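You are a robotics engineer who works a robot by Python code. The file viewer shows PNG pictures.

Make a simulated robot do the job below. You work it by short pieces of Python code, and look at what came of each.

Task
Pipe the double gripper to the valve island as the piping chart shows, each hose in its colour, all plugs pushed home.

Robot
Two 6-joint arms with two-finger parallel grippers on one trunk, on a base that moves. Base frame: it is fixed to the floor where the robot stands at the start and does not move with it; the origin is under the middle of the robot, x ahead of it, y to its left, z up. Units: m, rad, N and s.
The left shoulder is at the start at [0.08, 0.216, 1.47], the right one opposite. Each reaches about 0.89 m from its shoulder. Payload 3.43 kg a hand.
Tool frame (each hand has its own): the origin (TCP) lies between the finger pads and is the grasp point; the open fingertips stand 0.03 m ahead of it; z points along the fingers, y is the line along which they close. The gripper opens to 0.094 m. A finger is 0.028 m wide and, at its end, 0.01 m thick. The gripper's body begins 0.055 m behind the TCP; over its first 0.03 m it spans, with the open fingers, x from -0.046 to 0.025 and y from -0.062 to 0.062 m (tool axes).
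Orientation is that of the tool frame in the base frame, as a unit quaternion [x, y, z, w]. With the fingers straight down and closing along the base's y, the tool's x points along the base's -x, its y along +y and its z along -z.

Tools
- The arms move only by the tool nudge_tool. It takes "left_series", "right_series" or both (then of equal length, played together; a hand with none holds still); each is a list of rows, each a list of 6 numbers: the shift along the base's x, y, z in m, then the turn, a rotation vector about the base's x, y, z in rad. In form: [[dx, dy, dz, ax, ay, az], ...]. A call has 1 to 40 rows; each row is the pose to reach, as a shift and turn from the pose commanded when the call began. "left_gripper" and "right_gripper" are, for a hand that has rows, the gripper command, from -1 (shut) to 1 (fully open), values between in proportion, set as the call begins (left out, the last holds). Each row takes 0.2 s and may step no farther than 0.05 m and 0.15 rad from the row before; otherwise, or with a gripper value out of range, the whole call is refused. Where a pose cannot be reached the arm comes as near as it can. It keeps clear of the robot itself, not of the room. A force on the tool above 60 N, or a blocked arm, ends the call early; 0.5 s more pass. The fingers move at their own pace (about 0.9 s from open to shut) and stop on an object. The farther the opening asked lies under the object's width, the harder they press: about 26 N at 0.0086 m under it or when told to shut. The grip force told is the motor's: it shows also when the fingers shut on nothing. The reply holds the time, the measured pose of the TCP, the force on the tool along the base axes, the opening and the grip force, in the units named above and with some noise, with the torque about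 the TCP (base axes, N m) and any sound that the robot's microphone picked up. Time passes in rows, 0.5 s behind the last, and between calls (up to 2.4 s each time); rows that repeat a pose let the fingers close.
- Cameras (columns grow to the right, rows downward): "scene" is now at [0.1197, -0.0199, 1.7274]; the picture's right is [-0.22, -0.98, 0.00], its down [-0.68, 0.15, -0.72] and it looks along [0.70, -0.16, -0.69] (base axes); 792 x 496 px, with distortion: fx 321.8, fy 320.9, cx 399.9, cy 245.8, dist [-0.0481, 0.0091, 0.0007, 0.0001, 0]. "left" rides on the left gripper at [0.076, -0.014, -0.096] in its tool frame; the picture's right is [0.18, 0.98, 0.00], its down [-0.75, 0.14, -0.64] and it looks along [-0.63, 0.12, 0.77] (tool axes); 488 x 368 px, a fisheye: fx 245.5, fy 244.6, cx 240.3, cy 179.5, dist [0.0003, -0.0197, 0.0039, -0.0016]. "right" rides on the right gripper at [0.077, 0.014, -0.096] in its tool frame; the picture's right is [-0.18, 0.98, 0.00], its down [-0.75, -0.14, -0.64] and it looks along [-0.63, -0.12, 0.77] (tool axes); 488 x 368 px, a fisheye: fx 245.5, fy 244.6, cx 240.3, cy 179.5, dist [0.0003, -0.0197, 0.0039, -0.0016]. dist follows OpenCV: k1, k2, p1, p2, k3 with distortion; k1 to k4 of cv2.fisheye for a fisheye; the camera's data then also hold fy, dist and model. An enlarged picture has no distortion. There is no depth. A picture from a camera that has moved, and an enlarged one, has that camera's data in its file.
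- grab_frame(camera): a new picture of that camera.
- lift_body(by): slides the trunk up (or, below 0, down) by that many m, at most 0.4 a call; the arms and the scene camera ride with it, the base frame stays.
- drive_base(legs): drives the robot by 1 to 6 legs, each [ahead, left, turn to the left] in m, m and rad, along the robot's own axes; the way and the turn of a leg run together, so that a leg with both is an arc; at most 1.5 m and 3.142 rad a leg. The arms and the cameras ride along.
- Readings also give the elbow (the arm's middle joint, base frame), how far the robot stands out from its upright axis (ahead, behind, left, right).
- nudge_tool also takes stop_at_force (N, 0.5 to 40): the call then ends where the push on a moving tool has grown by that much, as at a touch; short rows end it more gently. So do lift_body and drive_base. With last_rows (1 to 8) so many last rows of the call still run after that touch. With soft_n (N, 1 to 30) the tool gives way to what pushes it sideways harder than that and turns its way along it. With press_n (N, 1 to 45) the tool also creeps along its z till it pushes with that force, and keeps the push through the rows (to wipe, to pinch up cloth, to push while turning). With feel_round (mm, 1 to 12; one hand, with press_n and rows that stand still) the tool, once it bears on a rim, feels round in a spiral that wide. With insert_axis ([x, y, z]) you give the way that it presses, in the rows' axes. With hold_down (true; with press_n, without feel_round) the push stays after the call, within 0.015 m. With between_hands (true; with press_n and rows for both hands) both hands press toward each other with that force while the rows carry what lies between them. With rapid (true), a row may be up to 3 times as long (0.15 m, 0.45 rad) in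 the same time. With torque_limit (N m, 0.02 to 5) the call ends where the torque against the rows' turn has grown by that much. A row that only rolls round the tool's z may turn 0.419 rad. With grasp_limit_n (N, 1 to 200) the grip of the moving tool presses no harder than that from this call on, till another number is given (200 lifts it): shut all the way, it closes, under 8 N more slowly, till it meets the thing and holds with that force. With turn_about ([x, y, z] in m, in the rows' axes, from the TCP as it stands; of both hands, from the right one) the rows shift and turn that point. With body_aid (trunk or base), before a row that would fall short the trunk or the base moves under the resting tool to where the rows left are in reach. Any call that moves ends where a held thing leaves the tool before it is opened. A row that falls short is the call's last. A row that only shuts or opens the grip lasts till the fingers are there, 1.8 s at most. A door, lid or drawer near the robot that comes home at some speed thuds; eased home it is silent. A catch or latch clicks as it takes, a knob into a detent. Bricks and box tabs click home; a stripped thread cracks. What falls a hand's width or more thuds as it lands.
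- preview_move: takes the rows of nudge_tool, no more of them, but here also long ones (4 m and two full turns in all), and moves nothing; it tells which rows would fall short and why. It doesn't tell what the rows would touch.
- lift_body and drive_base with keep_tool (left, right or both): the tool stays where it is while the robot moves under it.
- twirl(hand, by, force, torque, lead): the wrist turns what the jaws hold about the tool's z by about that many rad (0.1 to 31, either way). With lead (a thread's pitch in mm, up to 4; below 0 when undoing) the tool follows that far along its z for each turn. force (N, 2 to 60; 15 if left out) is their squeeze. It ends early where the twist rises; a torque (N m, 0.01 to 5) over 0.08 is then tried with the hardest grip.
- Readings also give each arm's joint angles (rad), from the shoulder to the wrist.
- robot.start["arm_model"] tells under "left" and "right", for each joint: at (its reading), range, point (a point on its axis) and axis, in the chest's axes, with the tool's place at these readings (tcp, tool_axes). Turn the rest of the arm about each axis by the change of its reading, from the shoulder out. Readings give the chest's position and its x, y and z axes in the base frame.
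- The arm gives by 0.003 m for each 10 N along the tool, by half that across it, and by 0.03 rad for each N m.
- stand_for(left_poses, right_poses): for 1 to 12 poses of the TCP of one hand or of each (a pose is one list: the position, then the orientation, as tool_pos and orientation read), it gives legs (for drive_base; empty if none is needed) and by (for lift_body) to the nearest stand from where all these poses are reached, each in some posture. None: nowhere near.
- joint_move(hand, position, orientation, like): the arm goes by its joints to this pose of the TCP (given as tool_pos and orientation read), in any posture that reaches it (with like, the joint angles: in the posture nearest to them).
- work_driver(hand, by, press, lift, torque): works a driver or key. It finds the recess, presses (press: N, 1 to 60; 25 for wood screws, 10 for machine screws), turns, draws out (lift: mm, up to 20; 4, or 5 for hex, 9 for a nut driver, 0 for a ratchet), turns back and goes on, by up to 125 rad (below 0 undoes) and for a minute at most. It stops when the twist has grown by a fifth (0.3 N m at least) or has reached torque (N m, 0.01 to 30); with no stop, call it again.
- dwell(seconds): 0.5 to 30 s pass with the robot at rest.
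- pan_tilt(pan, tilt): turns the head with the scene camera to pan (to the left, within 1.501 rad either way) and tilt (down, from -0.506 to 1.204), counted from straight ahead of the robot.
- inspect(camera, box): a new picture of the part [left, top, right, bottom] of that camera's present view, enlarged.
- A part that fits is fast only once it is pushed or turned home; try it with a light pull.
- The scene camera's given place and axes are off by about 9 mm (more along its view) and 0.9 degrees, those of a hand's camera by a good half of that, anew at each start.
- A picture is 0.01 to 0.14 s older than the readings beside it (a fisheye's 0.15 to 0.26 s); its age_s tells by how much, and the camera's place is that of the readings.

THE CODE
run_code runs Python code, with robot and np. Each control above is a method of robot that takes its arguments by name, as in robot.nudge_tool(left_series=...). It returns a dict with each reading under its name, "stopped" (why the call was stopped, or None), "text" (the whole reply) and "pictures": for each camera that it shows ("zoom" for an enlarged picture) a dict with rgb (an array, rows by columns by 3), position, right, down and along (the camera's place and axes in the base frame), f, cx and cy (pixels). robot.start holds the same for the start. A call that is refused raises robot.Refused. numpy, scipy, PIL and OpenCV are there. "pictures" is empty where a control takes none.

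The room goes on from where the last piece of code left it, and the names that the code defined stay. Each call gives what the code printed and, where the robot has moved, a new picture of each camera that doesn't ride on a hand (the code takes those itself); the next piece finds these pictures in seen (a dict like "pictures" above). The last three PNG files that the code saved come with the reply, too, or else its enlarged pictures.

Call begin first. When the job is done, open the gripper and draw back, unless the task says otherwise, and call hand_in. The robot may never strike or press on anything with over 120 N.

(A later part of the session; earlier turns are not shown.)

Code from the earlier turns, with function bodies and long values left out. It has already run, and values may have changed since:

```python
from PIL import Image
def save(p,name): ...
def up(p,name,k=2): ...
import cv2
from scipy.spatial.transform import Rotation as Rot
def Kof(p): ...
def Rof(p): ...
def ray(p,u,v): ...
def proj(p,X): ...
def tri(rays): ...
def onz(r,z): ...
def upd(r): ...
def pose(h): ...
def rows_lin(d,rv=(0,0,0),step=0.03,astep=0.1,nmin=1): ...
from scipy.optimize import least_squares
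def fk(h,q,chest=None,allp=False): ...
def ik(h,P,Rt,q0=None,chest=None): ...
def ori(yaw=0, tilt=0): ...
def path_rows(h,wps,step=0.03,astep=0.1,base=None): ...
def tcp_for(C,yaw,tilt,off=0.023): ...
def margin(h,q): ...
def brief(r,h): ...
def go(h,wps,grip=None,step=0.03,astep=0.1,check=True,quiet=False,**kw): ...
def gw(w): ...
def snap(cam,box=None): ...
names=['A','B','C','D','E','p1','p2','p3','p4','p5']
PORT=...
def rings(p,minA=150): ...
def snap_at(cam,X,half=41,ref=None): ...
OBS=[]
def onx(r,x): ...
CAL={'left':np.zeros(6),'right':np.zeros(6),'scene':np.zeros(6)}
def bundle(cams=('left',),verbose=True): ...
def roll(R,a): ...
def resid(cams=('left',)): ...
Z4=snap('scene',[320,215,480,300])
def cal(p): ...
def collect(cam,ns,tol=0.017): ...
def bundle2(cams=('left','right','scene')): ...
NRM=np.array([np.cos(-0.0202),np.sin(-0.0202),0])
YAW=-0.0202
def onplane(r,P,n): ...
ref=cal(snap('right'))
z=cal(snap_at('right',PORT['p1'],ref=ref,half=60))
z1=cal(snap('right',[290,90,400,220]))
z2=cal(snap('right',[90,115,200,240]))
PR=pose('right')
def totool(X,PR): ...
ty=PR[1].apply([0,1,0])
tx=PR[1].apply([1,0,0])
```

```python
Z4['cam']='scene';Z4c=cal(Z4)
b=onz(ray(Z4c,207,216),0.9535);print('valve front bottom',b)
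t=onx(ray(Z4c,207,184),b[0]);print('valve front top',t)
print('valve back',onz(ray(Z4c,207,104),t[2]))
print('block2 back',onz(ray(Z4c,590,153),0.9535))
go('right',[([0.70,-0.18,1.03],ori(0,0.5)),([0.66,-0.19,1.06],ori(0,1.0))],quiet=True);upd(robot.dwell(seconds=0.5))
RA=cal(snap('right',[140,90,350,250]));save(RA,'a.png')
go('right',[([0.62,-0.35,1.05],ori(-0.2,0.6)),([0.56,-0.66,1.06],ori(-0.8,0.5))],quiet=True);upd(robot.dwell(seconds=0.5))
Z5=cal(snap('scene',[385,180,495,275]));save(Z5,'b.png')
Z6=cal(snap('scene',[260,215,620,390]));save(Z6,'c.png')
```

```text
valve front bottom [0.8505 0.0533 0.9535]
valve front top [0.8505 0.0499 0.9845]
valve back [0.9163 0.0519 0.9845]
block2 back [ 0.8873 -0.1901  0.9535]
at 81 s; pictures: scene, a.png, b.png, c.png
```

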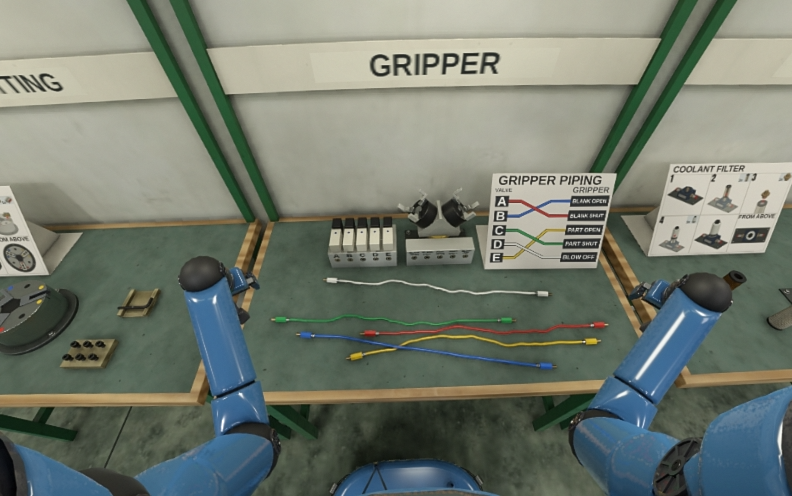

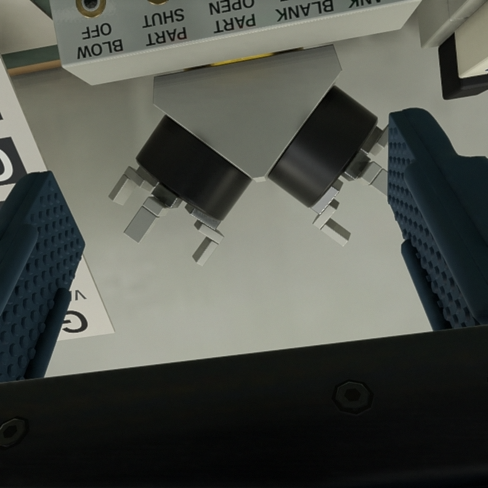

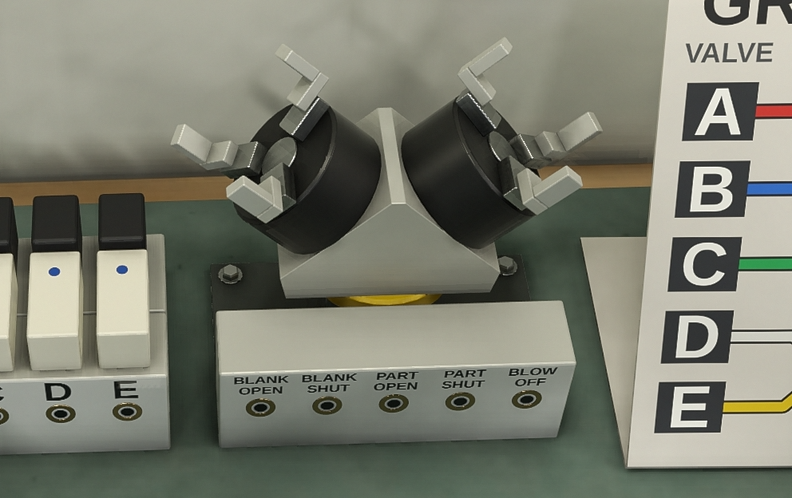

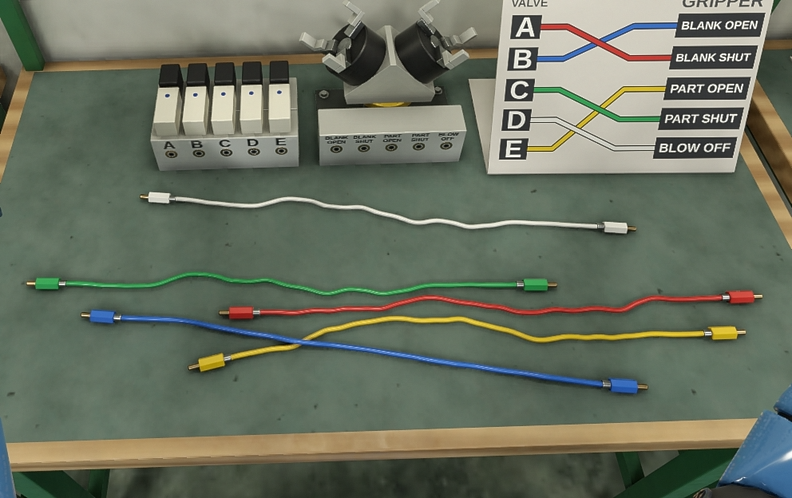

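```python
ZT=0.880; ZP=0.887
for k,(a,b) in dict(wL=((141,197),(176,199)),wR=((636,229),(598,226)),gL=((27,284),(65,284)),gR=((557,285),(518,285)),rL=((219,313),(259,313)),rR=((763,297),(723,297)),bL=((81,315),(121,317)),bR=((648,387),(603,384)),yL=((188,368),(231,357)),yR=((746,333),(705,333))).items():
    A,B=onz(ray(Z6,*a),ZP),onz(ray(Z6,*b),ZP); print(k,A,B,np.linalg.norm(A-B).round(4),np.degrees(np.arctan2(*(A-B)[[1,0]])).round(1))
print('chart',onz(ray(Z6,490,173),ZT),onz(ray(Z6,736,171),ZT))
print('jaw R',tri([ray(RA,117,200),ray(Z5,572,175)]),'chart top-left',tri([ray(RA,114,332),ray(cal(snap('scene')),492,173)]))
print('edge',onz(ray(Z6,10,462),ZT),onz(ray(Z6,750,432),ZT))
TILT=0.25
P,Rt=tcp_for([0.800,0.148,0.95],np.radians(83),TILT,0.025)
go('left',[([0.72,0.26,1.02],ori(0.9,0.35)),(P,Rt)],grip=gw(0.05))
upd(robot.dwell(seconds=0.5));p=cal(snap('left'));up(p,'a.png')
z=cal(snap('left',[180,60,300,180]));save(z,'b.png')
```

```text
wL [0.7947 0.178  0.887 ] [0.7883 0.127  0.887 ] 0.0515 82.9
wR [ 0.7025 -0.5125  0.887 ] [ 0.7101 -0.4621  0.887 ] 0.051 -98.6
gL [0.6652 0.3153 0.887 ] [0.6625 0.2646 0.887 ] 0.0508 86.9
gR [ 0.6258 -0.3815  0.887 ] [ 0.6285 -0.331   0.887 ] 0.0506 -93.1
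rL [0.6108 0.059  0.887 ] [0.6081 0.0077 0.887 ] 0.0514 86.9
rR [ 0.595  -0.6391  0.887 ] [ 0.5977 -0.5884  0.887 ] 0.0508 -93.1
bL [0.6176 0.2363 0.887 ] [0.6121 0.1844 0.887 ] 0.0522 84.0
bR [ 0.4908 -0.4524  0.887 ] [ 0.497  -0.4007  0.887 ] 0.0521 -96.8
yL [0.5419 0.0944 0.887 ] [0.5528 0.0423 0.887 ] 0.0532 101.8
yR [ 0.5494 -0.5963  0.887 ] [ 0.5521 -0.546   0.887 ] 0.0503 -93.0
chart [ 0.8122 -0.3352  0.88  ] [ 0.7947 -0.6963  0.88  ]
jaw R (array([ 0.9118, -0.2955,  1.0325]), [0.003298646133351306, 0.003298646133351415]) chart top-left (array([ 0.9602, -0.3375,  1.1446]), [0.0015127292629760541, 0.001512729262975942])
edge [0.4477 0.2914 0.88  ] [ 0.4371 -0.5532  0.88  ]
left t 84.1 pos [0.8002, 0.1437, 0.9743] q [-0.656, 0.743, 0.087, 0.095] F [0.6, -0.1, 0.4] w 0.05 g 0.1 stopped: None
at 85 s; pictures: scene, a.png, b.png
```

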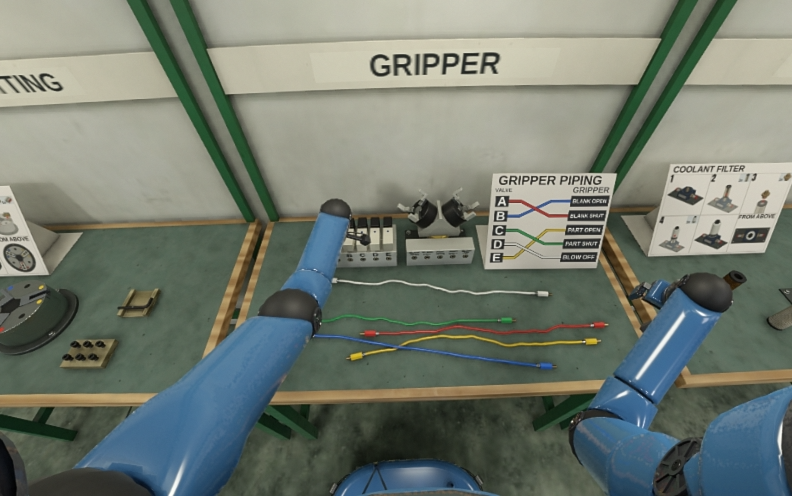

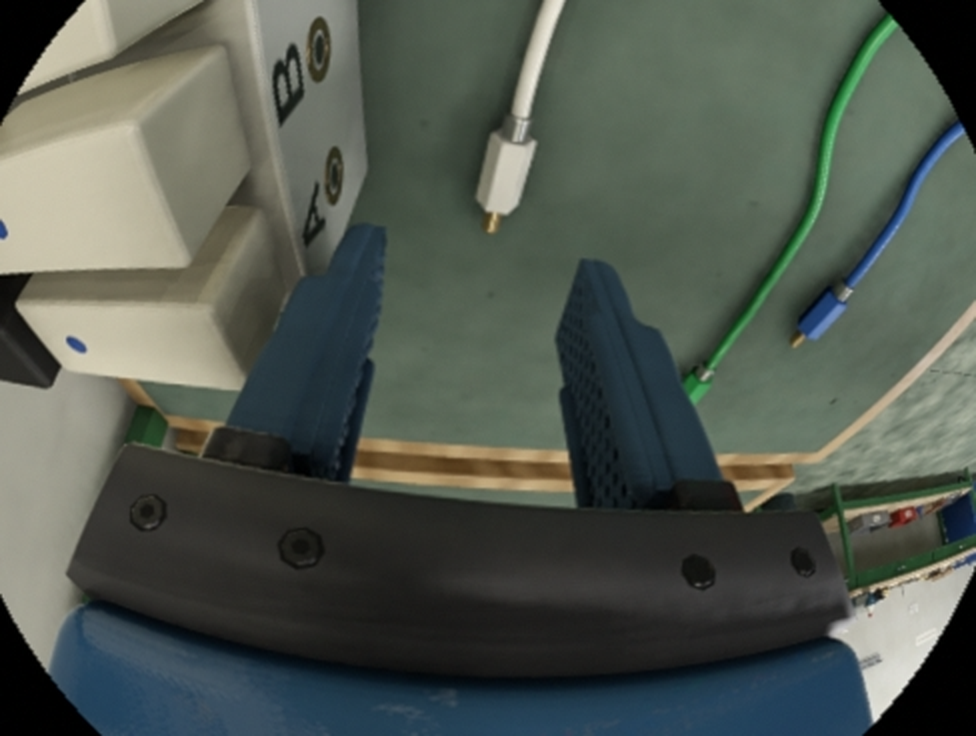

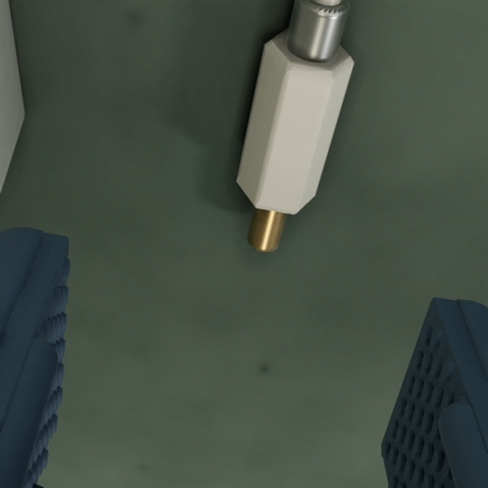

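```python
for n,px,zz in [('cornerL rear',(265,45),0.887),('cornerR rear',(354,62),0.887),('cornerL front',(237,181),0.887),('cornerR front',(315,195),0.887),('top rear L',(288,63),0.894),('top rear R',(331,70),0.894),('top front L',(255,207),0.894),('top front R',(294,213),0.894),('pinL',(248,238),0.887),('pinR',(279,243),0.887),('pin tip top',(262,251),0.890),('ferrule L',(288,42),.887),('ferrule R',(340,50),.887)]:
    print(n,onz(ray(z,*px),zz))
zW=z
go('left',[([0.76,0.14,1.0],ori(np.radians(83),TILT),3)],quiet=True)
upd(robot.dwell(seconds=0.5));z=cal(snap_at('left',np.array([0.791,0.153,0.887]),half=50));save(z,'b.png')
```

```text
cornerL rear [0.7997 0.1347 0.887 ]
cornerR rear [0.7839 0.1367 0.887 ]
cornerL front [0.8035 0.1625 0.887 ]
cornerR front [0.7876 0.1647 0.887 ]
top rear L [0.7958 0.1338 0.894 ]
top rear R [0.7884 0.1345 0.894 ]
top front L [0.7996 0.1632 0.894 ]
top front R [0.7919 0.164  0.894 ]
pinL [0.8006 0.1764 0.887 ]
pinR [0.7939 0.1772 0.887 ]
pin tip top [0.7975 0.1772 0.89  ]
ferrule L [0.7958 0.1339 0.887 ]
ferrule R [0.7866 0.1347 0.887 ]
at 86 s; pictures: scene, b.png
```

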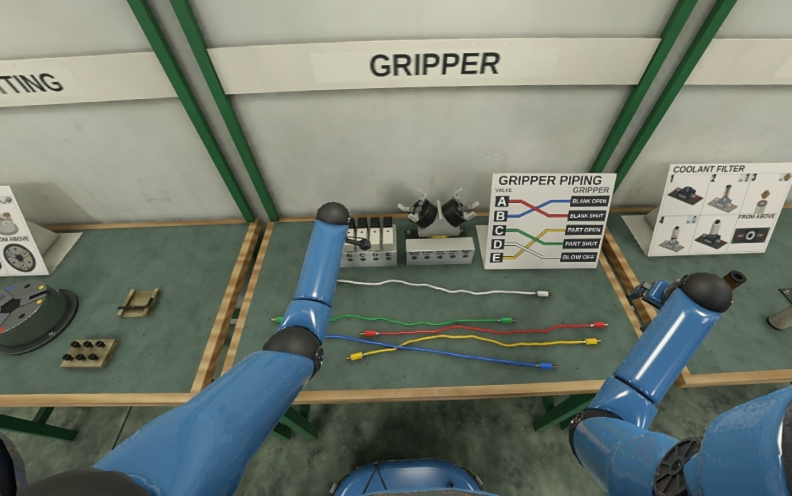

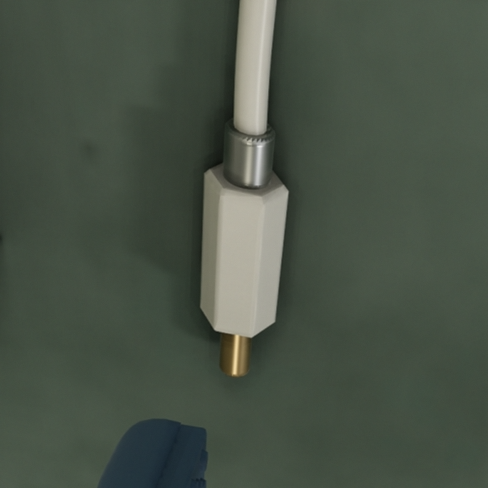

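```python
print(tri([ray(zW,288,63),ray(z,220,186)]),tri([ray(zW,331,70),ray(z,262,196)]),tri([ray(zW,255,207),ray(z,216,332)]),tri([ray(zW,294,213),ray(z,251,337)]))
Rt=ori(np.radians(83),TILT)
go('left',[([0.725,0.15,0.98],Rt),([0.725,0.15,0.922],Rt)],grip=gw(0.026))
r=go('left',[([0.725,0.15,0.904],Rt,12)],stop_at_force=2)
r=upd(robot.dwell(seconds=0.5));print(r['left_tool_pos'],r['left_mean force'])
P,R=pose('left')
for sx in(-1,1):
    for sy in(-1,1): print(P+R.apply([0.014*sx,0.018*sy,0.03]))
```

```text
(array([0.7955, 0.1371, 0.8876]), [0.00019294565706021234, 0.0001929456570601649]) (array([0.7876, 0.1391, 0.8857]), [4.473293209394085e-07, 4.4732932103332873e-07]) (array([0.7996, 0.1699, 0.8853]), [0.0001596216915084742, 0.00015962169150850032]) (array([0.7915, 0.1694, 0.8872]), [0.00012122360909559228, 0.00012122360909558293])
left t 87.5 pos [0.7257, 0.151, 0.9218] q [-0.656, 0.744, 0.083, 0.093] F [-0.5, -0.7, -0.5] w 0.0264 g 0.0 stopped: None
left t 89.6 pos [0.7254, 0.1507, 0.912] q [-0.656, 0.744, 0.083, 0.093] F [-0.6, 0.3, 1.4] w 0.0261 g 0.1 stopped: stopped in row 8 (left hand): the force on the tool changed by as much as was asked; the commanded pose now lies on the row's line, as far along as the tool got
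   > stopped in row 8 (left hand): the force on the tool changed by as much as was asked; the commanded pose now lies on the row's line, as far along as the tool got
[0.7254, 0.1507, 0.912] [-0.58, -0.03, 0.83]
[0.7458 0.1693 0.8864]
[0.7101 0.1738 0.8864]
[0.7424 0.1424 0.8794]
[0.7067 0.1469 0.8795]
at 90 s; pictures: scene
```

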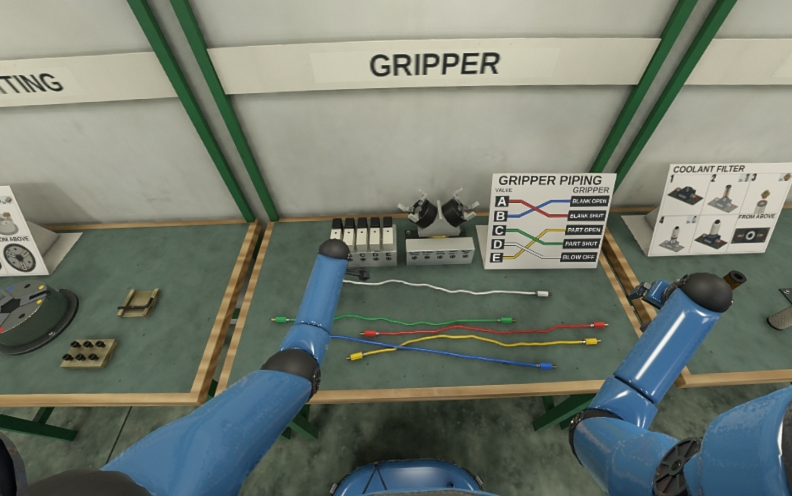

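```python
ZT=0.8795;ZP=0.8865
for px in [(201,307),(276,320),(204,172),(289,190)]: print(onz(ray(z,*px),ZP))
def fw(yaw): return np.array([np.cos(yaw),np.sin(yaw),0])
def lf(yaw): return np.array([-np.sin(yaw),np.cos(yaw),0])
yw=np.radians(82.5);F=np.array([0.7956,0.1640,0])
T=F-fw(yw)*0.024+lf(yw)*0.020;T[2]=0.935;Rt=ori(yw,TILT);print(T)
go('left',[([0.725,0.15,0.95],Rt)],quiet=True)
go('left',[([T[0],T[1],0.95],Rt,3),(T,Rt,2)],grip=gw(0.068))
upd(robot.dwell(seconds=0.5));p=cal(snap('left'));up(p,'a.png')
z=cal(snap_at('left',np.array([0.794,0.155,0.887]),half=50));save(z,'b.png')
```

```text
[0.8021 0.1635 0.8865]
[0.7859 0.1653 0.8865]
[0.7984 0.135  0.8865]
[0.7822 0.1372 0.8865]
[0.7726 0.1428 0.935 ]
left t 92.7 pos [0.7716, 0.141, 0.9346] q [-0.655, 0.745, 0.081, 0.096] F [-0.1, 0.3, -0.4] w 0.0677 g 0.0 stopped: None
at 93 s; pictures: scene, a.png, b.png
```

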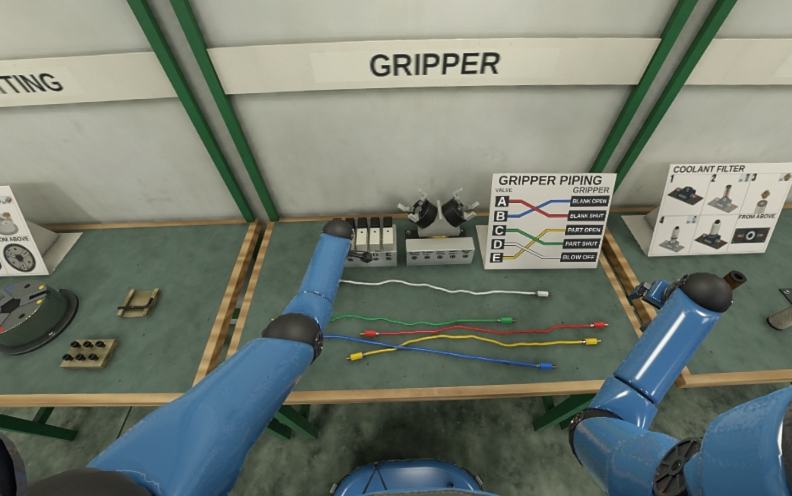

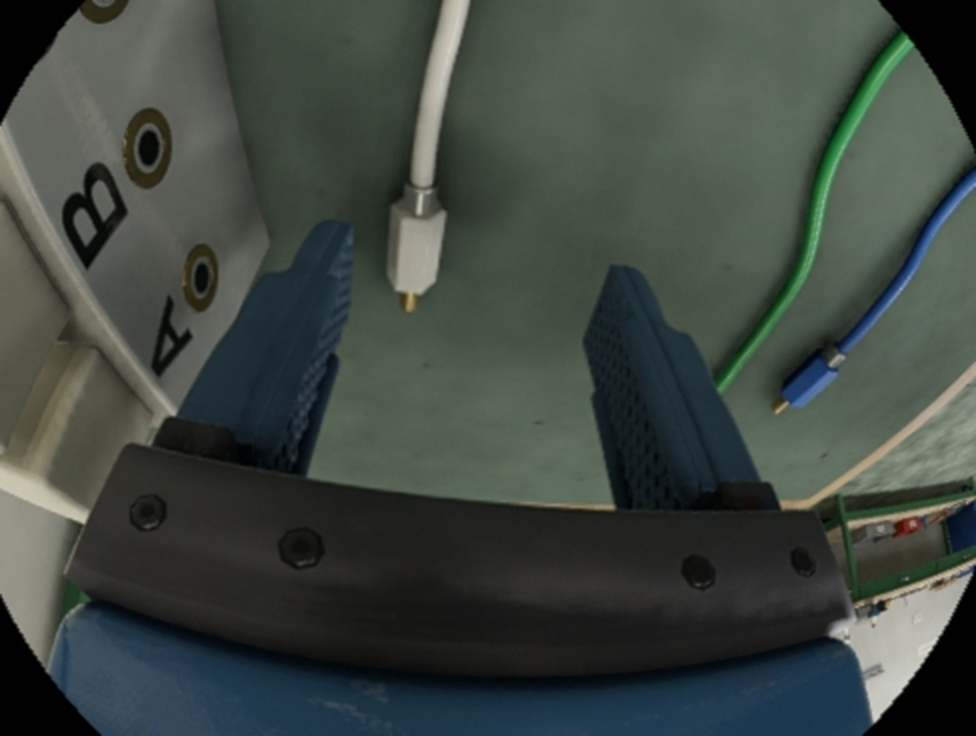

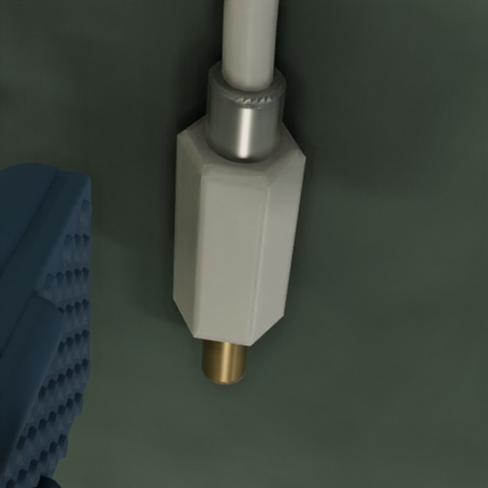

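```python
for px in [(173,299),(285,316),(177,135),(306,157)]: print(onz(ray(z,*px),ZP))
print(tri([ray(zW,255,207),ray(z,195,338)]),tri([ray(zW,288,63),ray(z,203,166)]))
T[2]=0.913
r=go('left',[(T,Rt,10)],stop_at_force=4)
def hold(h,grip,n=3,quiet=False,**kw):
    r=upd(robot.nudge_tool(**{h+'_series':[[0]*6]*n,h+'_gripper':grip},**kw))
    if not quiet: brief(r,h)
    return r
for w in (0.05,0.036,0.024): hold('left',gw(w),2)
p=cal(snap('left'));up(p,'a.png')
z=cal(snap('left',[180,110,290,220]));save(z,'b.png')
```

```text
[0.8041 0.1634 0.8865]
[0.7879 0.1654 0.8865]
[0.8003 0.1351 0.8865]
[0.7843 0.1371 0.8865]
(array([0.7997, 0.1628, 0.8945]), [2.2080383140993042e-05, 2.2080383141051375e-05]) (array([0.7958, 0.1336, 0.8941]), [7.887443483489057e-05, 7.887443483489188e-05])
left t 95.7 pos [0.7715, 0.1421, 0.913] q [-0.652, 0.748, 0.083, 0.094] F [1.0, -0.1, 0.7] w 0.0677 g 0.1 stopped: None
left t 96.7 pos [0.7712, 0.1421, 0.9134] q [-0.652, 0.748, 0.083, 0.094] F [-0.4, 0.0, 0.7] w 0.0497 g 0.2 stopped: None
left t 97.7 pos [0.7714, 0.1421, 0.913] q [-0.652, 0.748, 0.083, 0.094] F [0.5, -0.6, 0.7] w 0.0358 g 0.0 stopped: None
left t 98.7 pos [0.7717, 0.1417, 0.9146] q [-0.652, 0.748, 0.083, 0.094] F [0.6, -0.2, -1.2] w 0.0238 g 0.1 stopped: None
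at 99 s; pictures: scene, a.png, b.png
```

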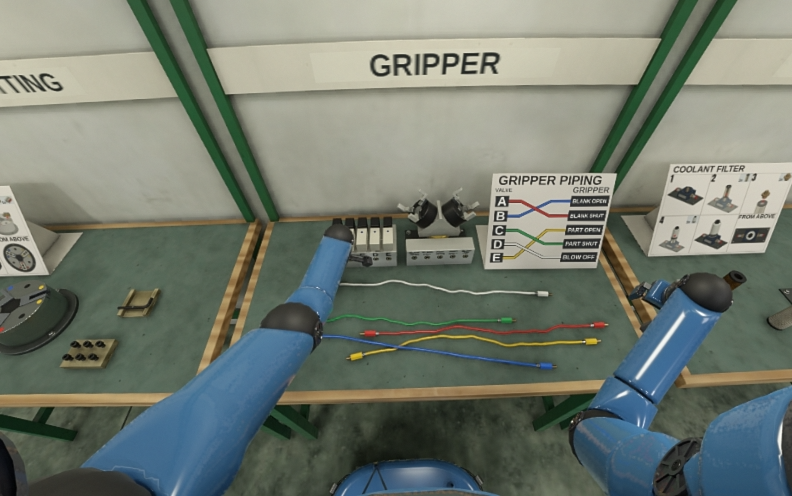

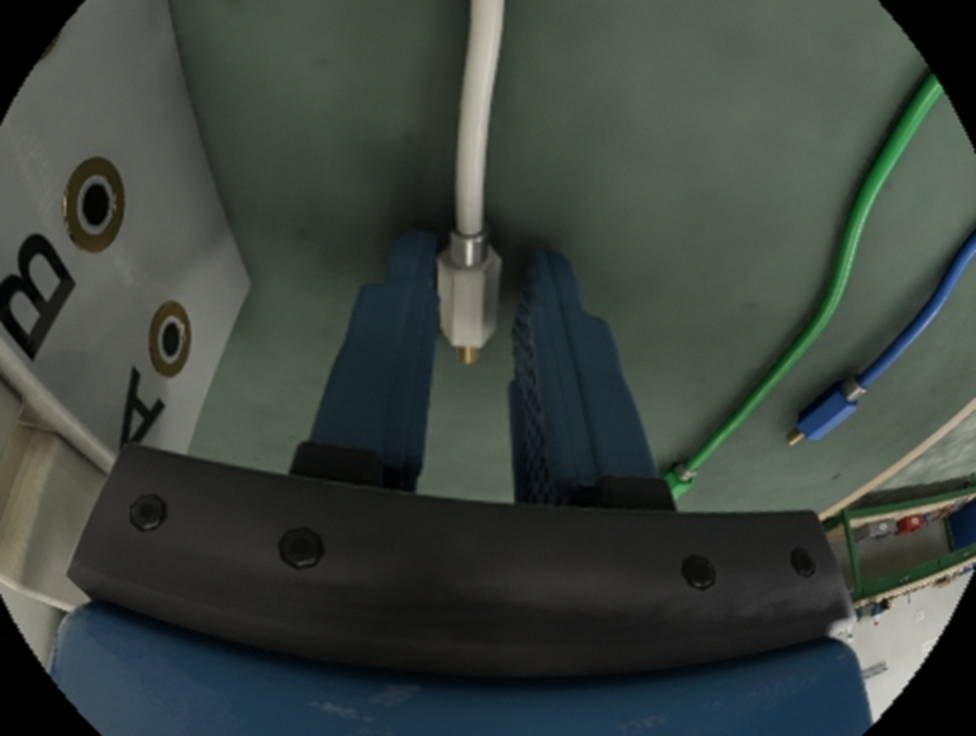

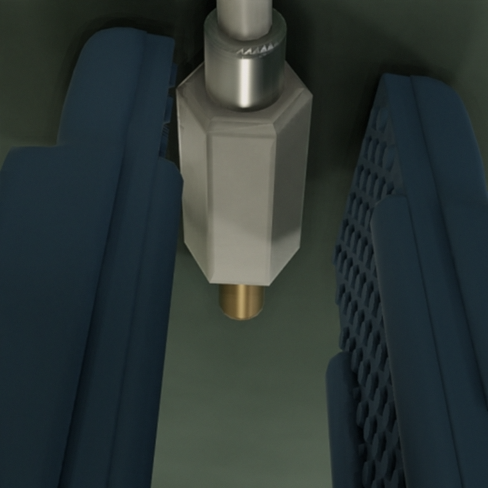

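```python
r=upd(robot.dwell(seconds=0.5));print(r['left_tool_pos'],r['chest position'])
z=cal(snap('left',[180,110,290,220]))
for px in [(184,241),(300,247),(177,89),(313,93)]: print(onz(ray(z,*px),ZP))
P,R=pose('left')
r=go('left',[([P[0],P[1],0.9127],R,3)],stop_at_force=3)
r=hold('left',-1,5)
z=cal(snap('left',[180,110,290,220]));save(z,'a.png')
P,R=pose('left')
r=go('left',[(P+[-0.01,0,0.03],R,4)])
z=cal(snap('left',[180,110,290,220]));save(z,'b.png')
```

```text
[0.7716, 0.1417, 0.9146] [0.121, -0.0504, 1.4692]
[0.7838 0.1644 0.8865]
[0.7675 0.1644 0.8865]
[0.7837 0.1363 0.8865]
[0.7677 0.1359 0.8865]
left t 100.1 pos [0.7722, 0.1446, 0.9137] q [-0.652, 0.748, 0.083, 0.094] F [0.1, -0.5, -0.1] w 0.0238 g 0.1 stopped: None
left t 101.6 pos [0.7724, 0.1445, 0.9137] q [-0.652, 0.748, 0.083, 0.094] F [-0.2, -0.1, 0.9] w 0.0148 g 25.1 stopped: None
left t 102.8 pos [0.7623, 0.1435, 0.9421] q [-0.652, 0.748, 0.083, 0.094] F [0.6, 0.4, 0.3] w 0.0148 g 26.1 stopped: None
at 103 s; pictures: scene, a.png, b.png
```

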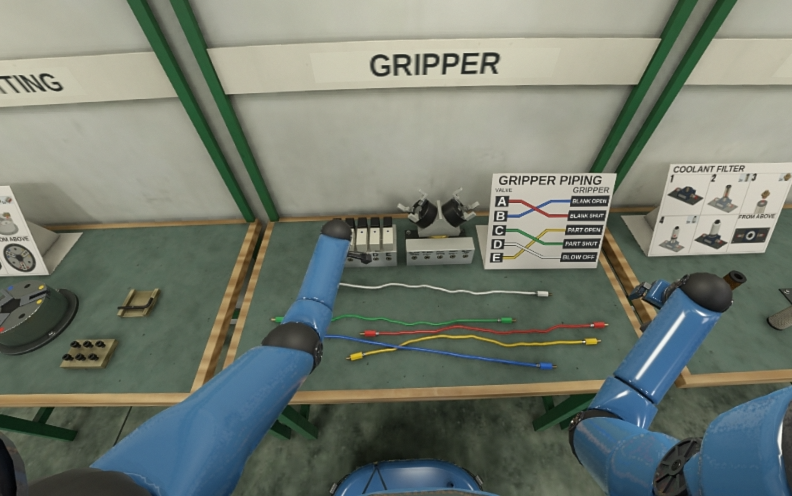

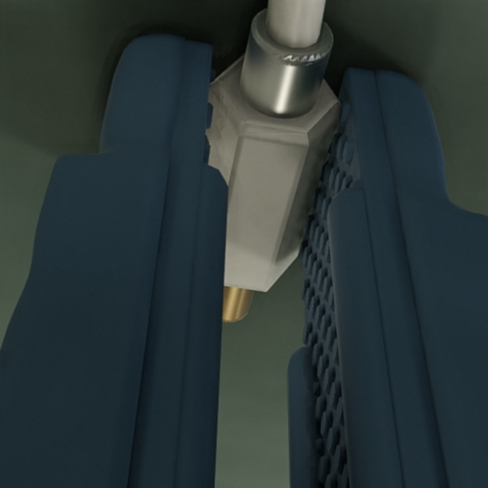

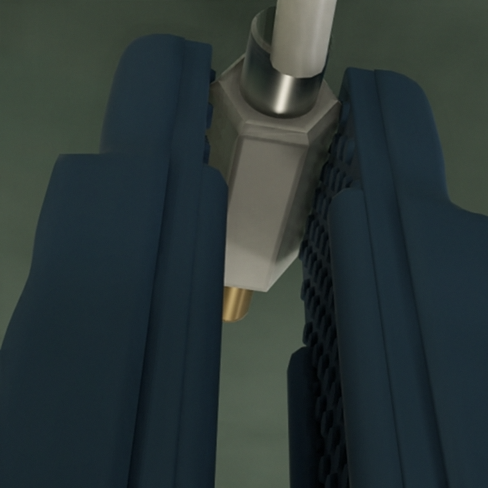

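```python
picksL=[(0.664,0.29,87),(0.615,0.21,84),(0.61,0.033,87),(0.547,0.068,102)]
picksR=[(0.706,-0.487,-99),(0.627,-0.356,-93),(0.62,-0.42,-92),(0.55,-0.45,-93),(0.494,-0.426,-97)]
for bx in (0.121,0.16,0.19):
    for dz in (0.035,0,-0.06,-0.1):
        ch=(np.array([bx,-0.05,1.469+dz]),np.eye(3)); out=[]
        for h,pk,ys in(('left',picksL,[0.132,-0.028]),('right',picksR,[-0.108,-0.268])):
            for T_ in ([(np.array([x,y,z]),ori(np.radians(a),TILT)) for x,y,a in pk for z in(0.912,0.96)],[(np.array([x,y,z]),ori(0,TILT)) for y in ys for x,z in ((0.82,0.948),(0.79,1.0))]):
                es=[];m6=[];m4=[]
                for P_,R_ in T_:
                    q,e=ik(h,P_,R_,q0=[0,0.4,0,1.4,0,-1.5,0],chest=ch); es.append(e); m=margin(h,q); m6.append(m[5]); m4.append(q[3])
                out.append('e%.3f j6 %.2f el %.2f'%(max(es),min(m6),min(m4)))
        print(bx,dz,' | '.join(out))
```

```text
0.121 0.035 e0.000 j6 0.14 el 1.16 | e0.014 j6 0.62 el 0.22 | e0.000 j6 0.32 el 0.64 | e0.005 j6 0.62 el 0.22
0.121 0 e0.000 j6 0.04 el 1.29 | e0.000 j6 0.51 el 0.38 | e0.000 j6 0.22 el 0.86 | e0.000 j6 0.51 el 0.59
0.121 -0.06 e0.034 j6 0.00 el 1.47 | e0.000 j6 0.34 el 0.80 | e0.000 j6 0.03 el 1.11 | e0.000 j6 0.34 el 0.89
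0.121 -0.1 e0.062 j6 0.00 el 1.57 | e0.000 j6 0.23 el 0.94 | e0.021 j6 0.00 el 1.22 | e0.000 j6 0.23 el 1.02
0.16 0.035 e0.000 j6 0.12 el 1.33 | e0.000 j6 0.54 el 0.66 | e0.000 j6 0.30 el 0.94 | e0.000 j6 0.54 el 0.77
0.16 0 e0.000 j6 0.01 el 1.45 | e0.000 j6 0.43 el 0.86 | e0.000 j6 0.20 el 1.10 | e0.000 j6 0.43 el 0.94
0.16 -0.06 e0.040 j6 0.00 el 1.63 | e0.000 j6 0.26 el 1.08 | e0.000 j6 0.02 el 1.30 | e0.000 j6 0.26 el 1.15
0.16 -0.1 e0.067 j6 0.00 el 1.72 | e0.000 j6 0.16 el 1.18 | e0.023 j6 0.00 el 1.41 | e0.000 j6 0.15 el 1.25
0.19 0.035 e0.000 j6 0.11 el 1.44 | e0.000 j6 0.49 el 0.91 | e0.000 j6 0.29 el 1.11 | e0.000 j6 0.49 el 0.99
0.19 0 e0.000 j6 0.00 el 1.56 | e0.000 j6 0.39 el 1.05 | e0.000 j6 0.18 el 1.25 | e0.000 j6 0.38 el 1.12
0.19 -0.06 e0.042 j6 0.00 el 1.73 | e0.000 j6 0.21 el 1.24 | e0.000 j6 0.00 el 1.43 | e0.000 j6 0.21 el 1.30
0.19 -0.1 e0.069 j6 0.00 el 1.83 | e0.000 j6 0.10 el 1.34 | e0.027 j6 0.00 el 1.53 | e0.000 j6 0.10 el 1.40
at 103 s; pictures: none, as the robot has not moved
```

```python
go('left',[([0.74,0.13,0.975],ori(np.radians(70),TILT)),([0.70,0.04,0.975],ori(YAW,TILT))],astep=0.08)
r=upd(robot.lift_body(by=0.015))
r=upd(robot.drive_base(legs=[[0.05,0,0]]));print(r['text'])
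upd(robot.dwell(seconds=2))
p=cal(snap('left'));up(p,'a.png')
```

```text
left t 106.9 pos [0.7003, 0.0398, 0.9746] q [0.012, 0.992, 0.0, 0.123] F [0.6, 0.7, -1.1] w 0.0148 g 25.5 stopped: None
t: 109.9
left_tool_pos: [0.7507, 0.0396, 0.9876]
left_orientation: [0.01, 0.992, 0.001, 0.123]
left_wrist_force: [-0.6, -0.4, -1.2]
left_ft_torque: [0.0, 0.01, -0.02]
left_width: 0.0148
left_grasp_force: 26.2
left_joint angles: [-0.272, 0.318, 0.0, 1.484, -0.063, -1.562, 0.243]
left_elbow: [0.3936, 0.1266, 1.1507]
right_tool_pos: [0.613, -0.6612, 1.0707]
right_orientation: [0.376, 0.893, -0.098, 0.227]
right_wrist_force: [0.9, -0.1, 0.0]
right_ft_torque: [-0.01, 0.0, 0.01]
right_width: 0.0939
right_grasp_force: 0.1
right_joint angles: [0.84, 0.276, 0.0, 1.752, 0.019, -1.525, -0.038]
right_elbow: [0.3399, -0.3645, 1.1468]
trunk travel left (down, up): [-0.816, 0.024]
robot x, y, heading: [0.17, -0.0516, -0.002]
stands out: [0.612, 0.368, 0.356, 0.669]
chest position: [0.1727, -0.0509, 1.4843]
chest axes: [[1.0, 0.0, -0.0023], [0.0, 1.0, 0.0002], [0.0023, -0.0002, 1.0]]
head pan, tilt: [-0.049, 0.901]
at 112 s; pictures: scene, a.png
```

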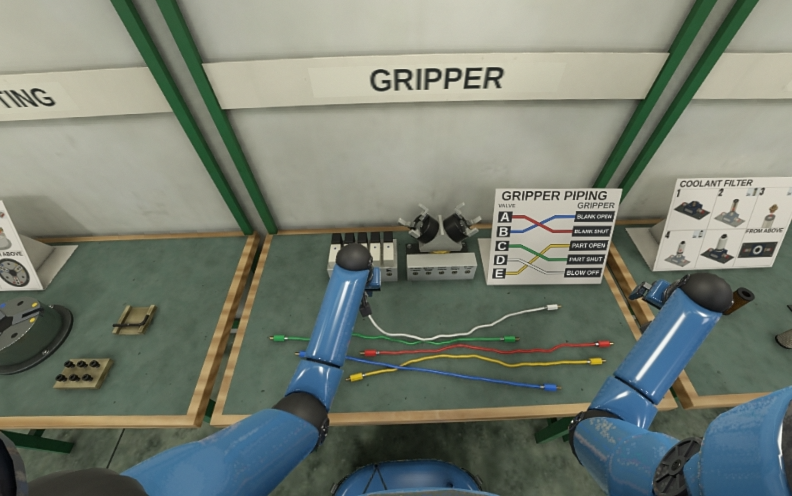

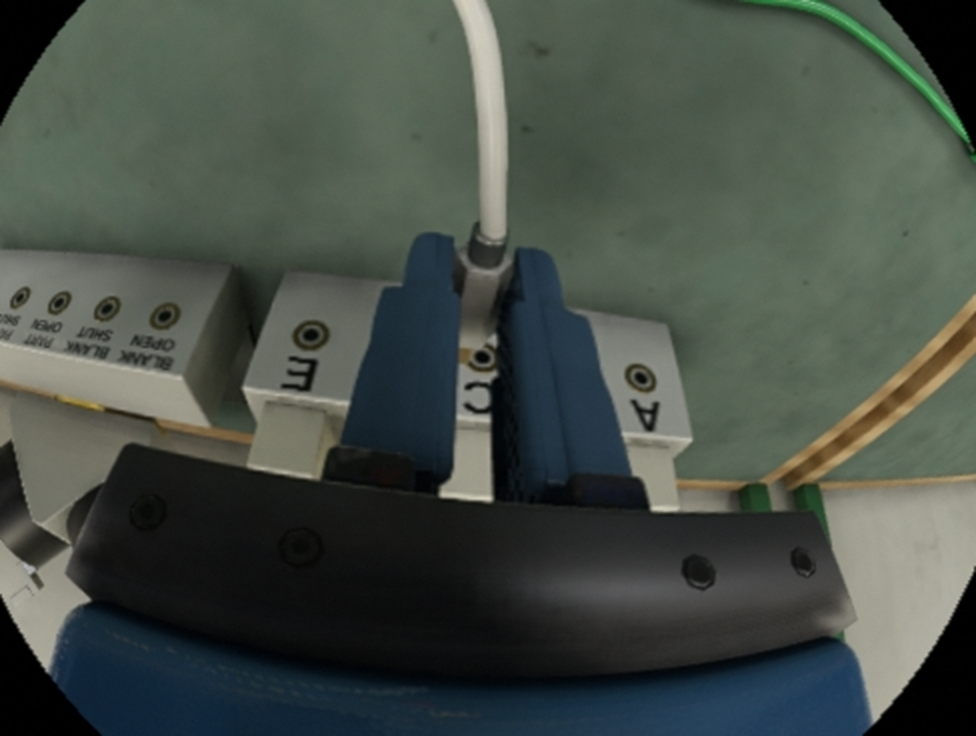

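```python
def see_rings(cam,ns,tol=0.008,show=True):
    ref=cal(snap(cam)); got=[]
    for n in ns:
        u,v=proj(ref,PORT[n])
        if not(75<u<413 and 30<v<260): continue
        zz=cal(snap_at(cam,PORT[n],ref=ref))
        pr=proj(zz,PORT[n]); dist=np.linalg.norm(PORT[n]-zz['position'])
        c=[x for x in rings(zz) if np.hypot(x[0]-pr[0],x[1]-pr[1])<tol*zz['f']/dist]
        if len(c)==1:
            r_=ray(zz,c[0][0],c[0][1]); got.append((n,r_))
            if show: print(cam,n,((onplane(r_,PORT[n],NRM)-PORT[n])*1000).round(2))
    return got
g=see_rings('left',names)
OFF=np.array([0.036,0,-0.0272])  # pin tip from TCP (forward, left, up)
def tcp_goal(n,gap,off=None,yaw=None):
    off=OFF if off is None else off; yaw=YAW if yaw is None else yaw
    return PORT[n]-NRM*gap-(fw(yaw)*off[0]+lf(yaw)*off[1]+np.array([0,0,off[2]]))
go('left',[(tcp_goal('D',0.03),ori(YAW,TILT),4)])
go('right',[([0.68,-0.4,1.04],ori(0.1,0.4)),([0.755,-0.14,1.0],ori(1.0,0.35))])
upd(robot.dwell(seconds=0.5))
up(snap('right'),'a.png')
tip=PORT['D']-NRM*0.03
zr=cal(snap_at('right',tip));save(zr,'b.png')
zl=cal(snap_at('left',tip-NRM*0.015));save(zl,'c.png')
```

```text
left A [-0.02 -0.89  0.49]
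left E [-0.02 -0.9   0.65]
left p1 [-0.02 -0.82  0.79]
left t 113.4 pos [0.7766, 0.0121, 0.948] q [0.011, 0.992, 0.0, 0.124] F [-0.2, 0.9, -0.3] w 0.0148 g 26.0 stopped: None
right t 118.6 pos [0.7563, -0.1409, 1.0008] q [-0.472, 0.864, 0.083, 0.154] F [0.9, 0.1, -0.7] w 0.0939 g 0.2 stopped: None
at 119 s; pictures: scene, a.png, b.png, c.png
```

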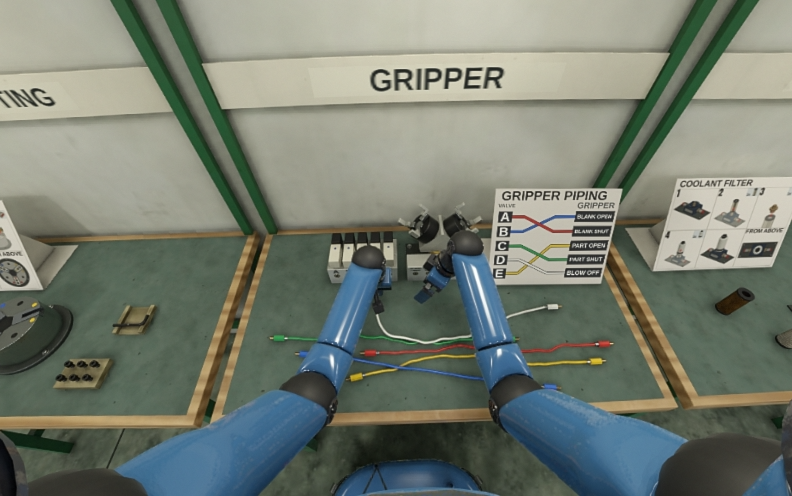

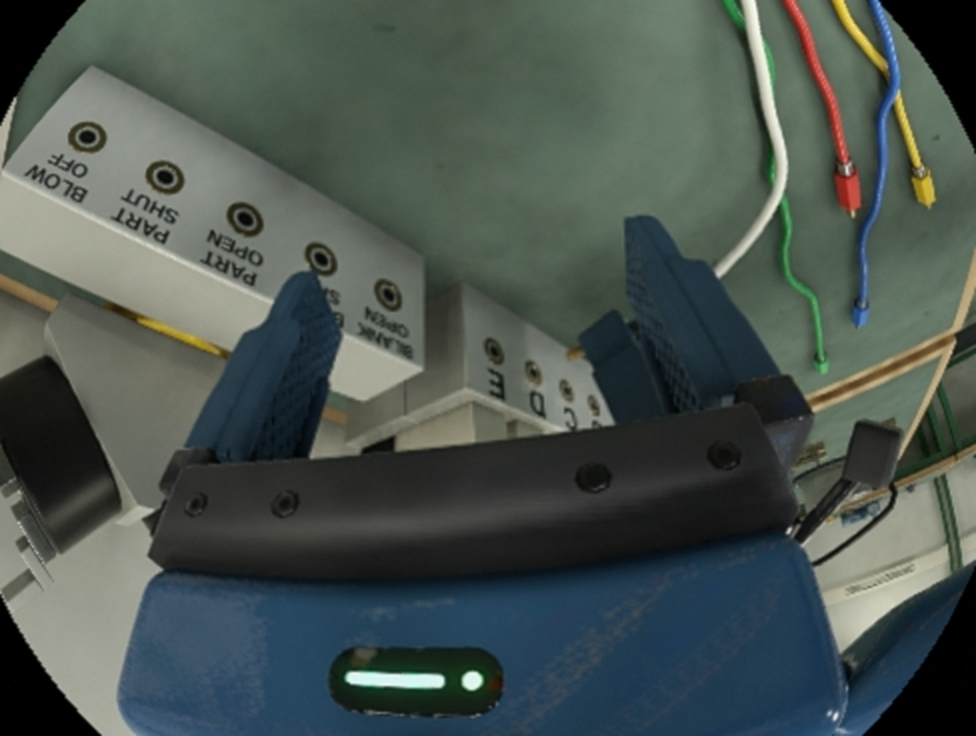

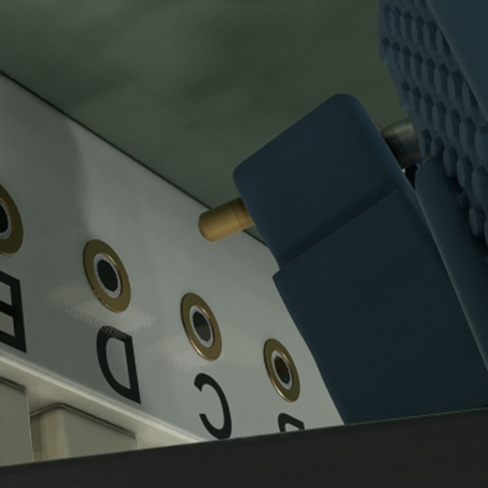

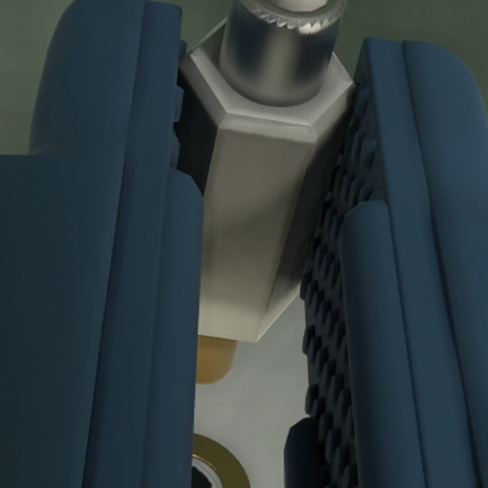

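```python
def localize(cam,ns=names,show=False):
    g=see_rings(cam,ns,show=False); ref=cal(snap(cam)); o0=ref['position']
    def f(x):
        res=[]
        for n,(o,d) in g:
            res+=list(np.cross(PORT[n]-(o+x[:3]),Rot.from_rotvec(x[3:]).apply(d))/0.00012)
        return np.r_[res,x[:3]/0.001,x[3:]/0.002]
    s=least_squares(f,np.zeros(6),x_scale=0.001)
    print('loc',cam,[n for n,_ in g],(s.x*1000).round(2),'res',np.abs(s.fun[:-6]*0.12).max().round(2) if g else None)
    return s.x
def fix(p,x):
    q=dict(p);q['position']=p['position']+x[:3]
    for k in('right','down','along'): q[k]=Rot.from_rotvec(x[3:]).apply(p[k])
    return q
PINL=0.014;HEXL=0.029;PINR=0.0033;HEXR=0.008
def plugframe(yaw,pitch,rl): return Rot.from_euler('ZYX',[yaw,-pitch,rl])
def plug_lines(tip,Rp):
    L=[];a=np.linspace(0,2*np.pi,25)
    circ=lambda x,r,a=a:np.c_[np.full(len(a),x),r*np.cos(a),r*np.sin(a)]
    h=np.linspace(0,2*np.pi,7)
    L+=[circ(0,PINR),circ(-PINL,PINR),circ(-PINL,HEXR,h),circ(-PINL-HEXL,HEXR,h),circ(-PINL-HEXL,0.0046),circ(-PINL-HEXL-0.008,0.0046)]
    for t in h[:6]: L.append(np.array([[x,HEXR*np.cos(t),HEXR*np.sin(t)] for x in(-PINL,-PINL-HEXL)]))
    L.append(np.array([[-0.06,0,0],[0.035,0,0]]))
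    return [tip+Rp.apply(l) for l in L]
def overlay(p,lines,k=2,ports=(),flip=True):
    im=np.asarray(p['rgb']).astype(np.uint8); im=cv2.resize(im,None,fx=k,fy=k,interpolation=cv2.INTER_CUBIC)
    im=(255*(im/255.)**0.75).astype(np.uint8)
    a=np.linspace(0,2*np.pi,33); LL=[(l,(255,0,255)) for l in lines]
    for n in ports:
        for r_ in(0.0086,0.0005): LL.append((PORT[n]+r_*np.outer(np.cos(a),lf(YAW))+r_*np.outer(np.sin(a),[0,0,1]),(0,255,255)))
    for l,c in LL:
        pts=np.array([(proj(p,x)+.5)*k-.5 for x in l]); cv2.polylines(im,[np.round(pts*16).astype(np.int32)],False,c,1,cv2.LINE_AA,4)
    return im
def simg(im,name): Image.fromarray(im).save(name)
xl=localize('left');xr=localize('right')
zl2,zr2=fix(zl,xl),fix(zr,xr)
P,R=pose('left');tip=P+xl[:3]+fw(YAW)*OFF[0]+[0,0,OFF[2]]
print(tip-PORT['D'])
ln=plug_lines(tip,plugframe(YAW,0,0))
simg(overlay(zl2,ln,ports='D'),'a.png');simg(overlay(zr2,ln,ports='BCD'),'b.png')
```

```text
loc left ['A', 'B', 'p1'] [-0.76 -0.3  -0.09 -0.17  0.34 -0.37] res 0.01
loc right ['B', 'C', 'D', 'E', 'p1', 'p2', 'p3', 'p4'] [-0.49  0.51 -0.11  1.99  0.32 -0.11] res 0.14
[-0.0294 -0.0008 -0.0012]
at 119 s; pictures: a.png, b.png
```

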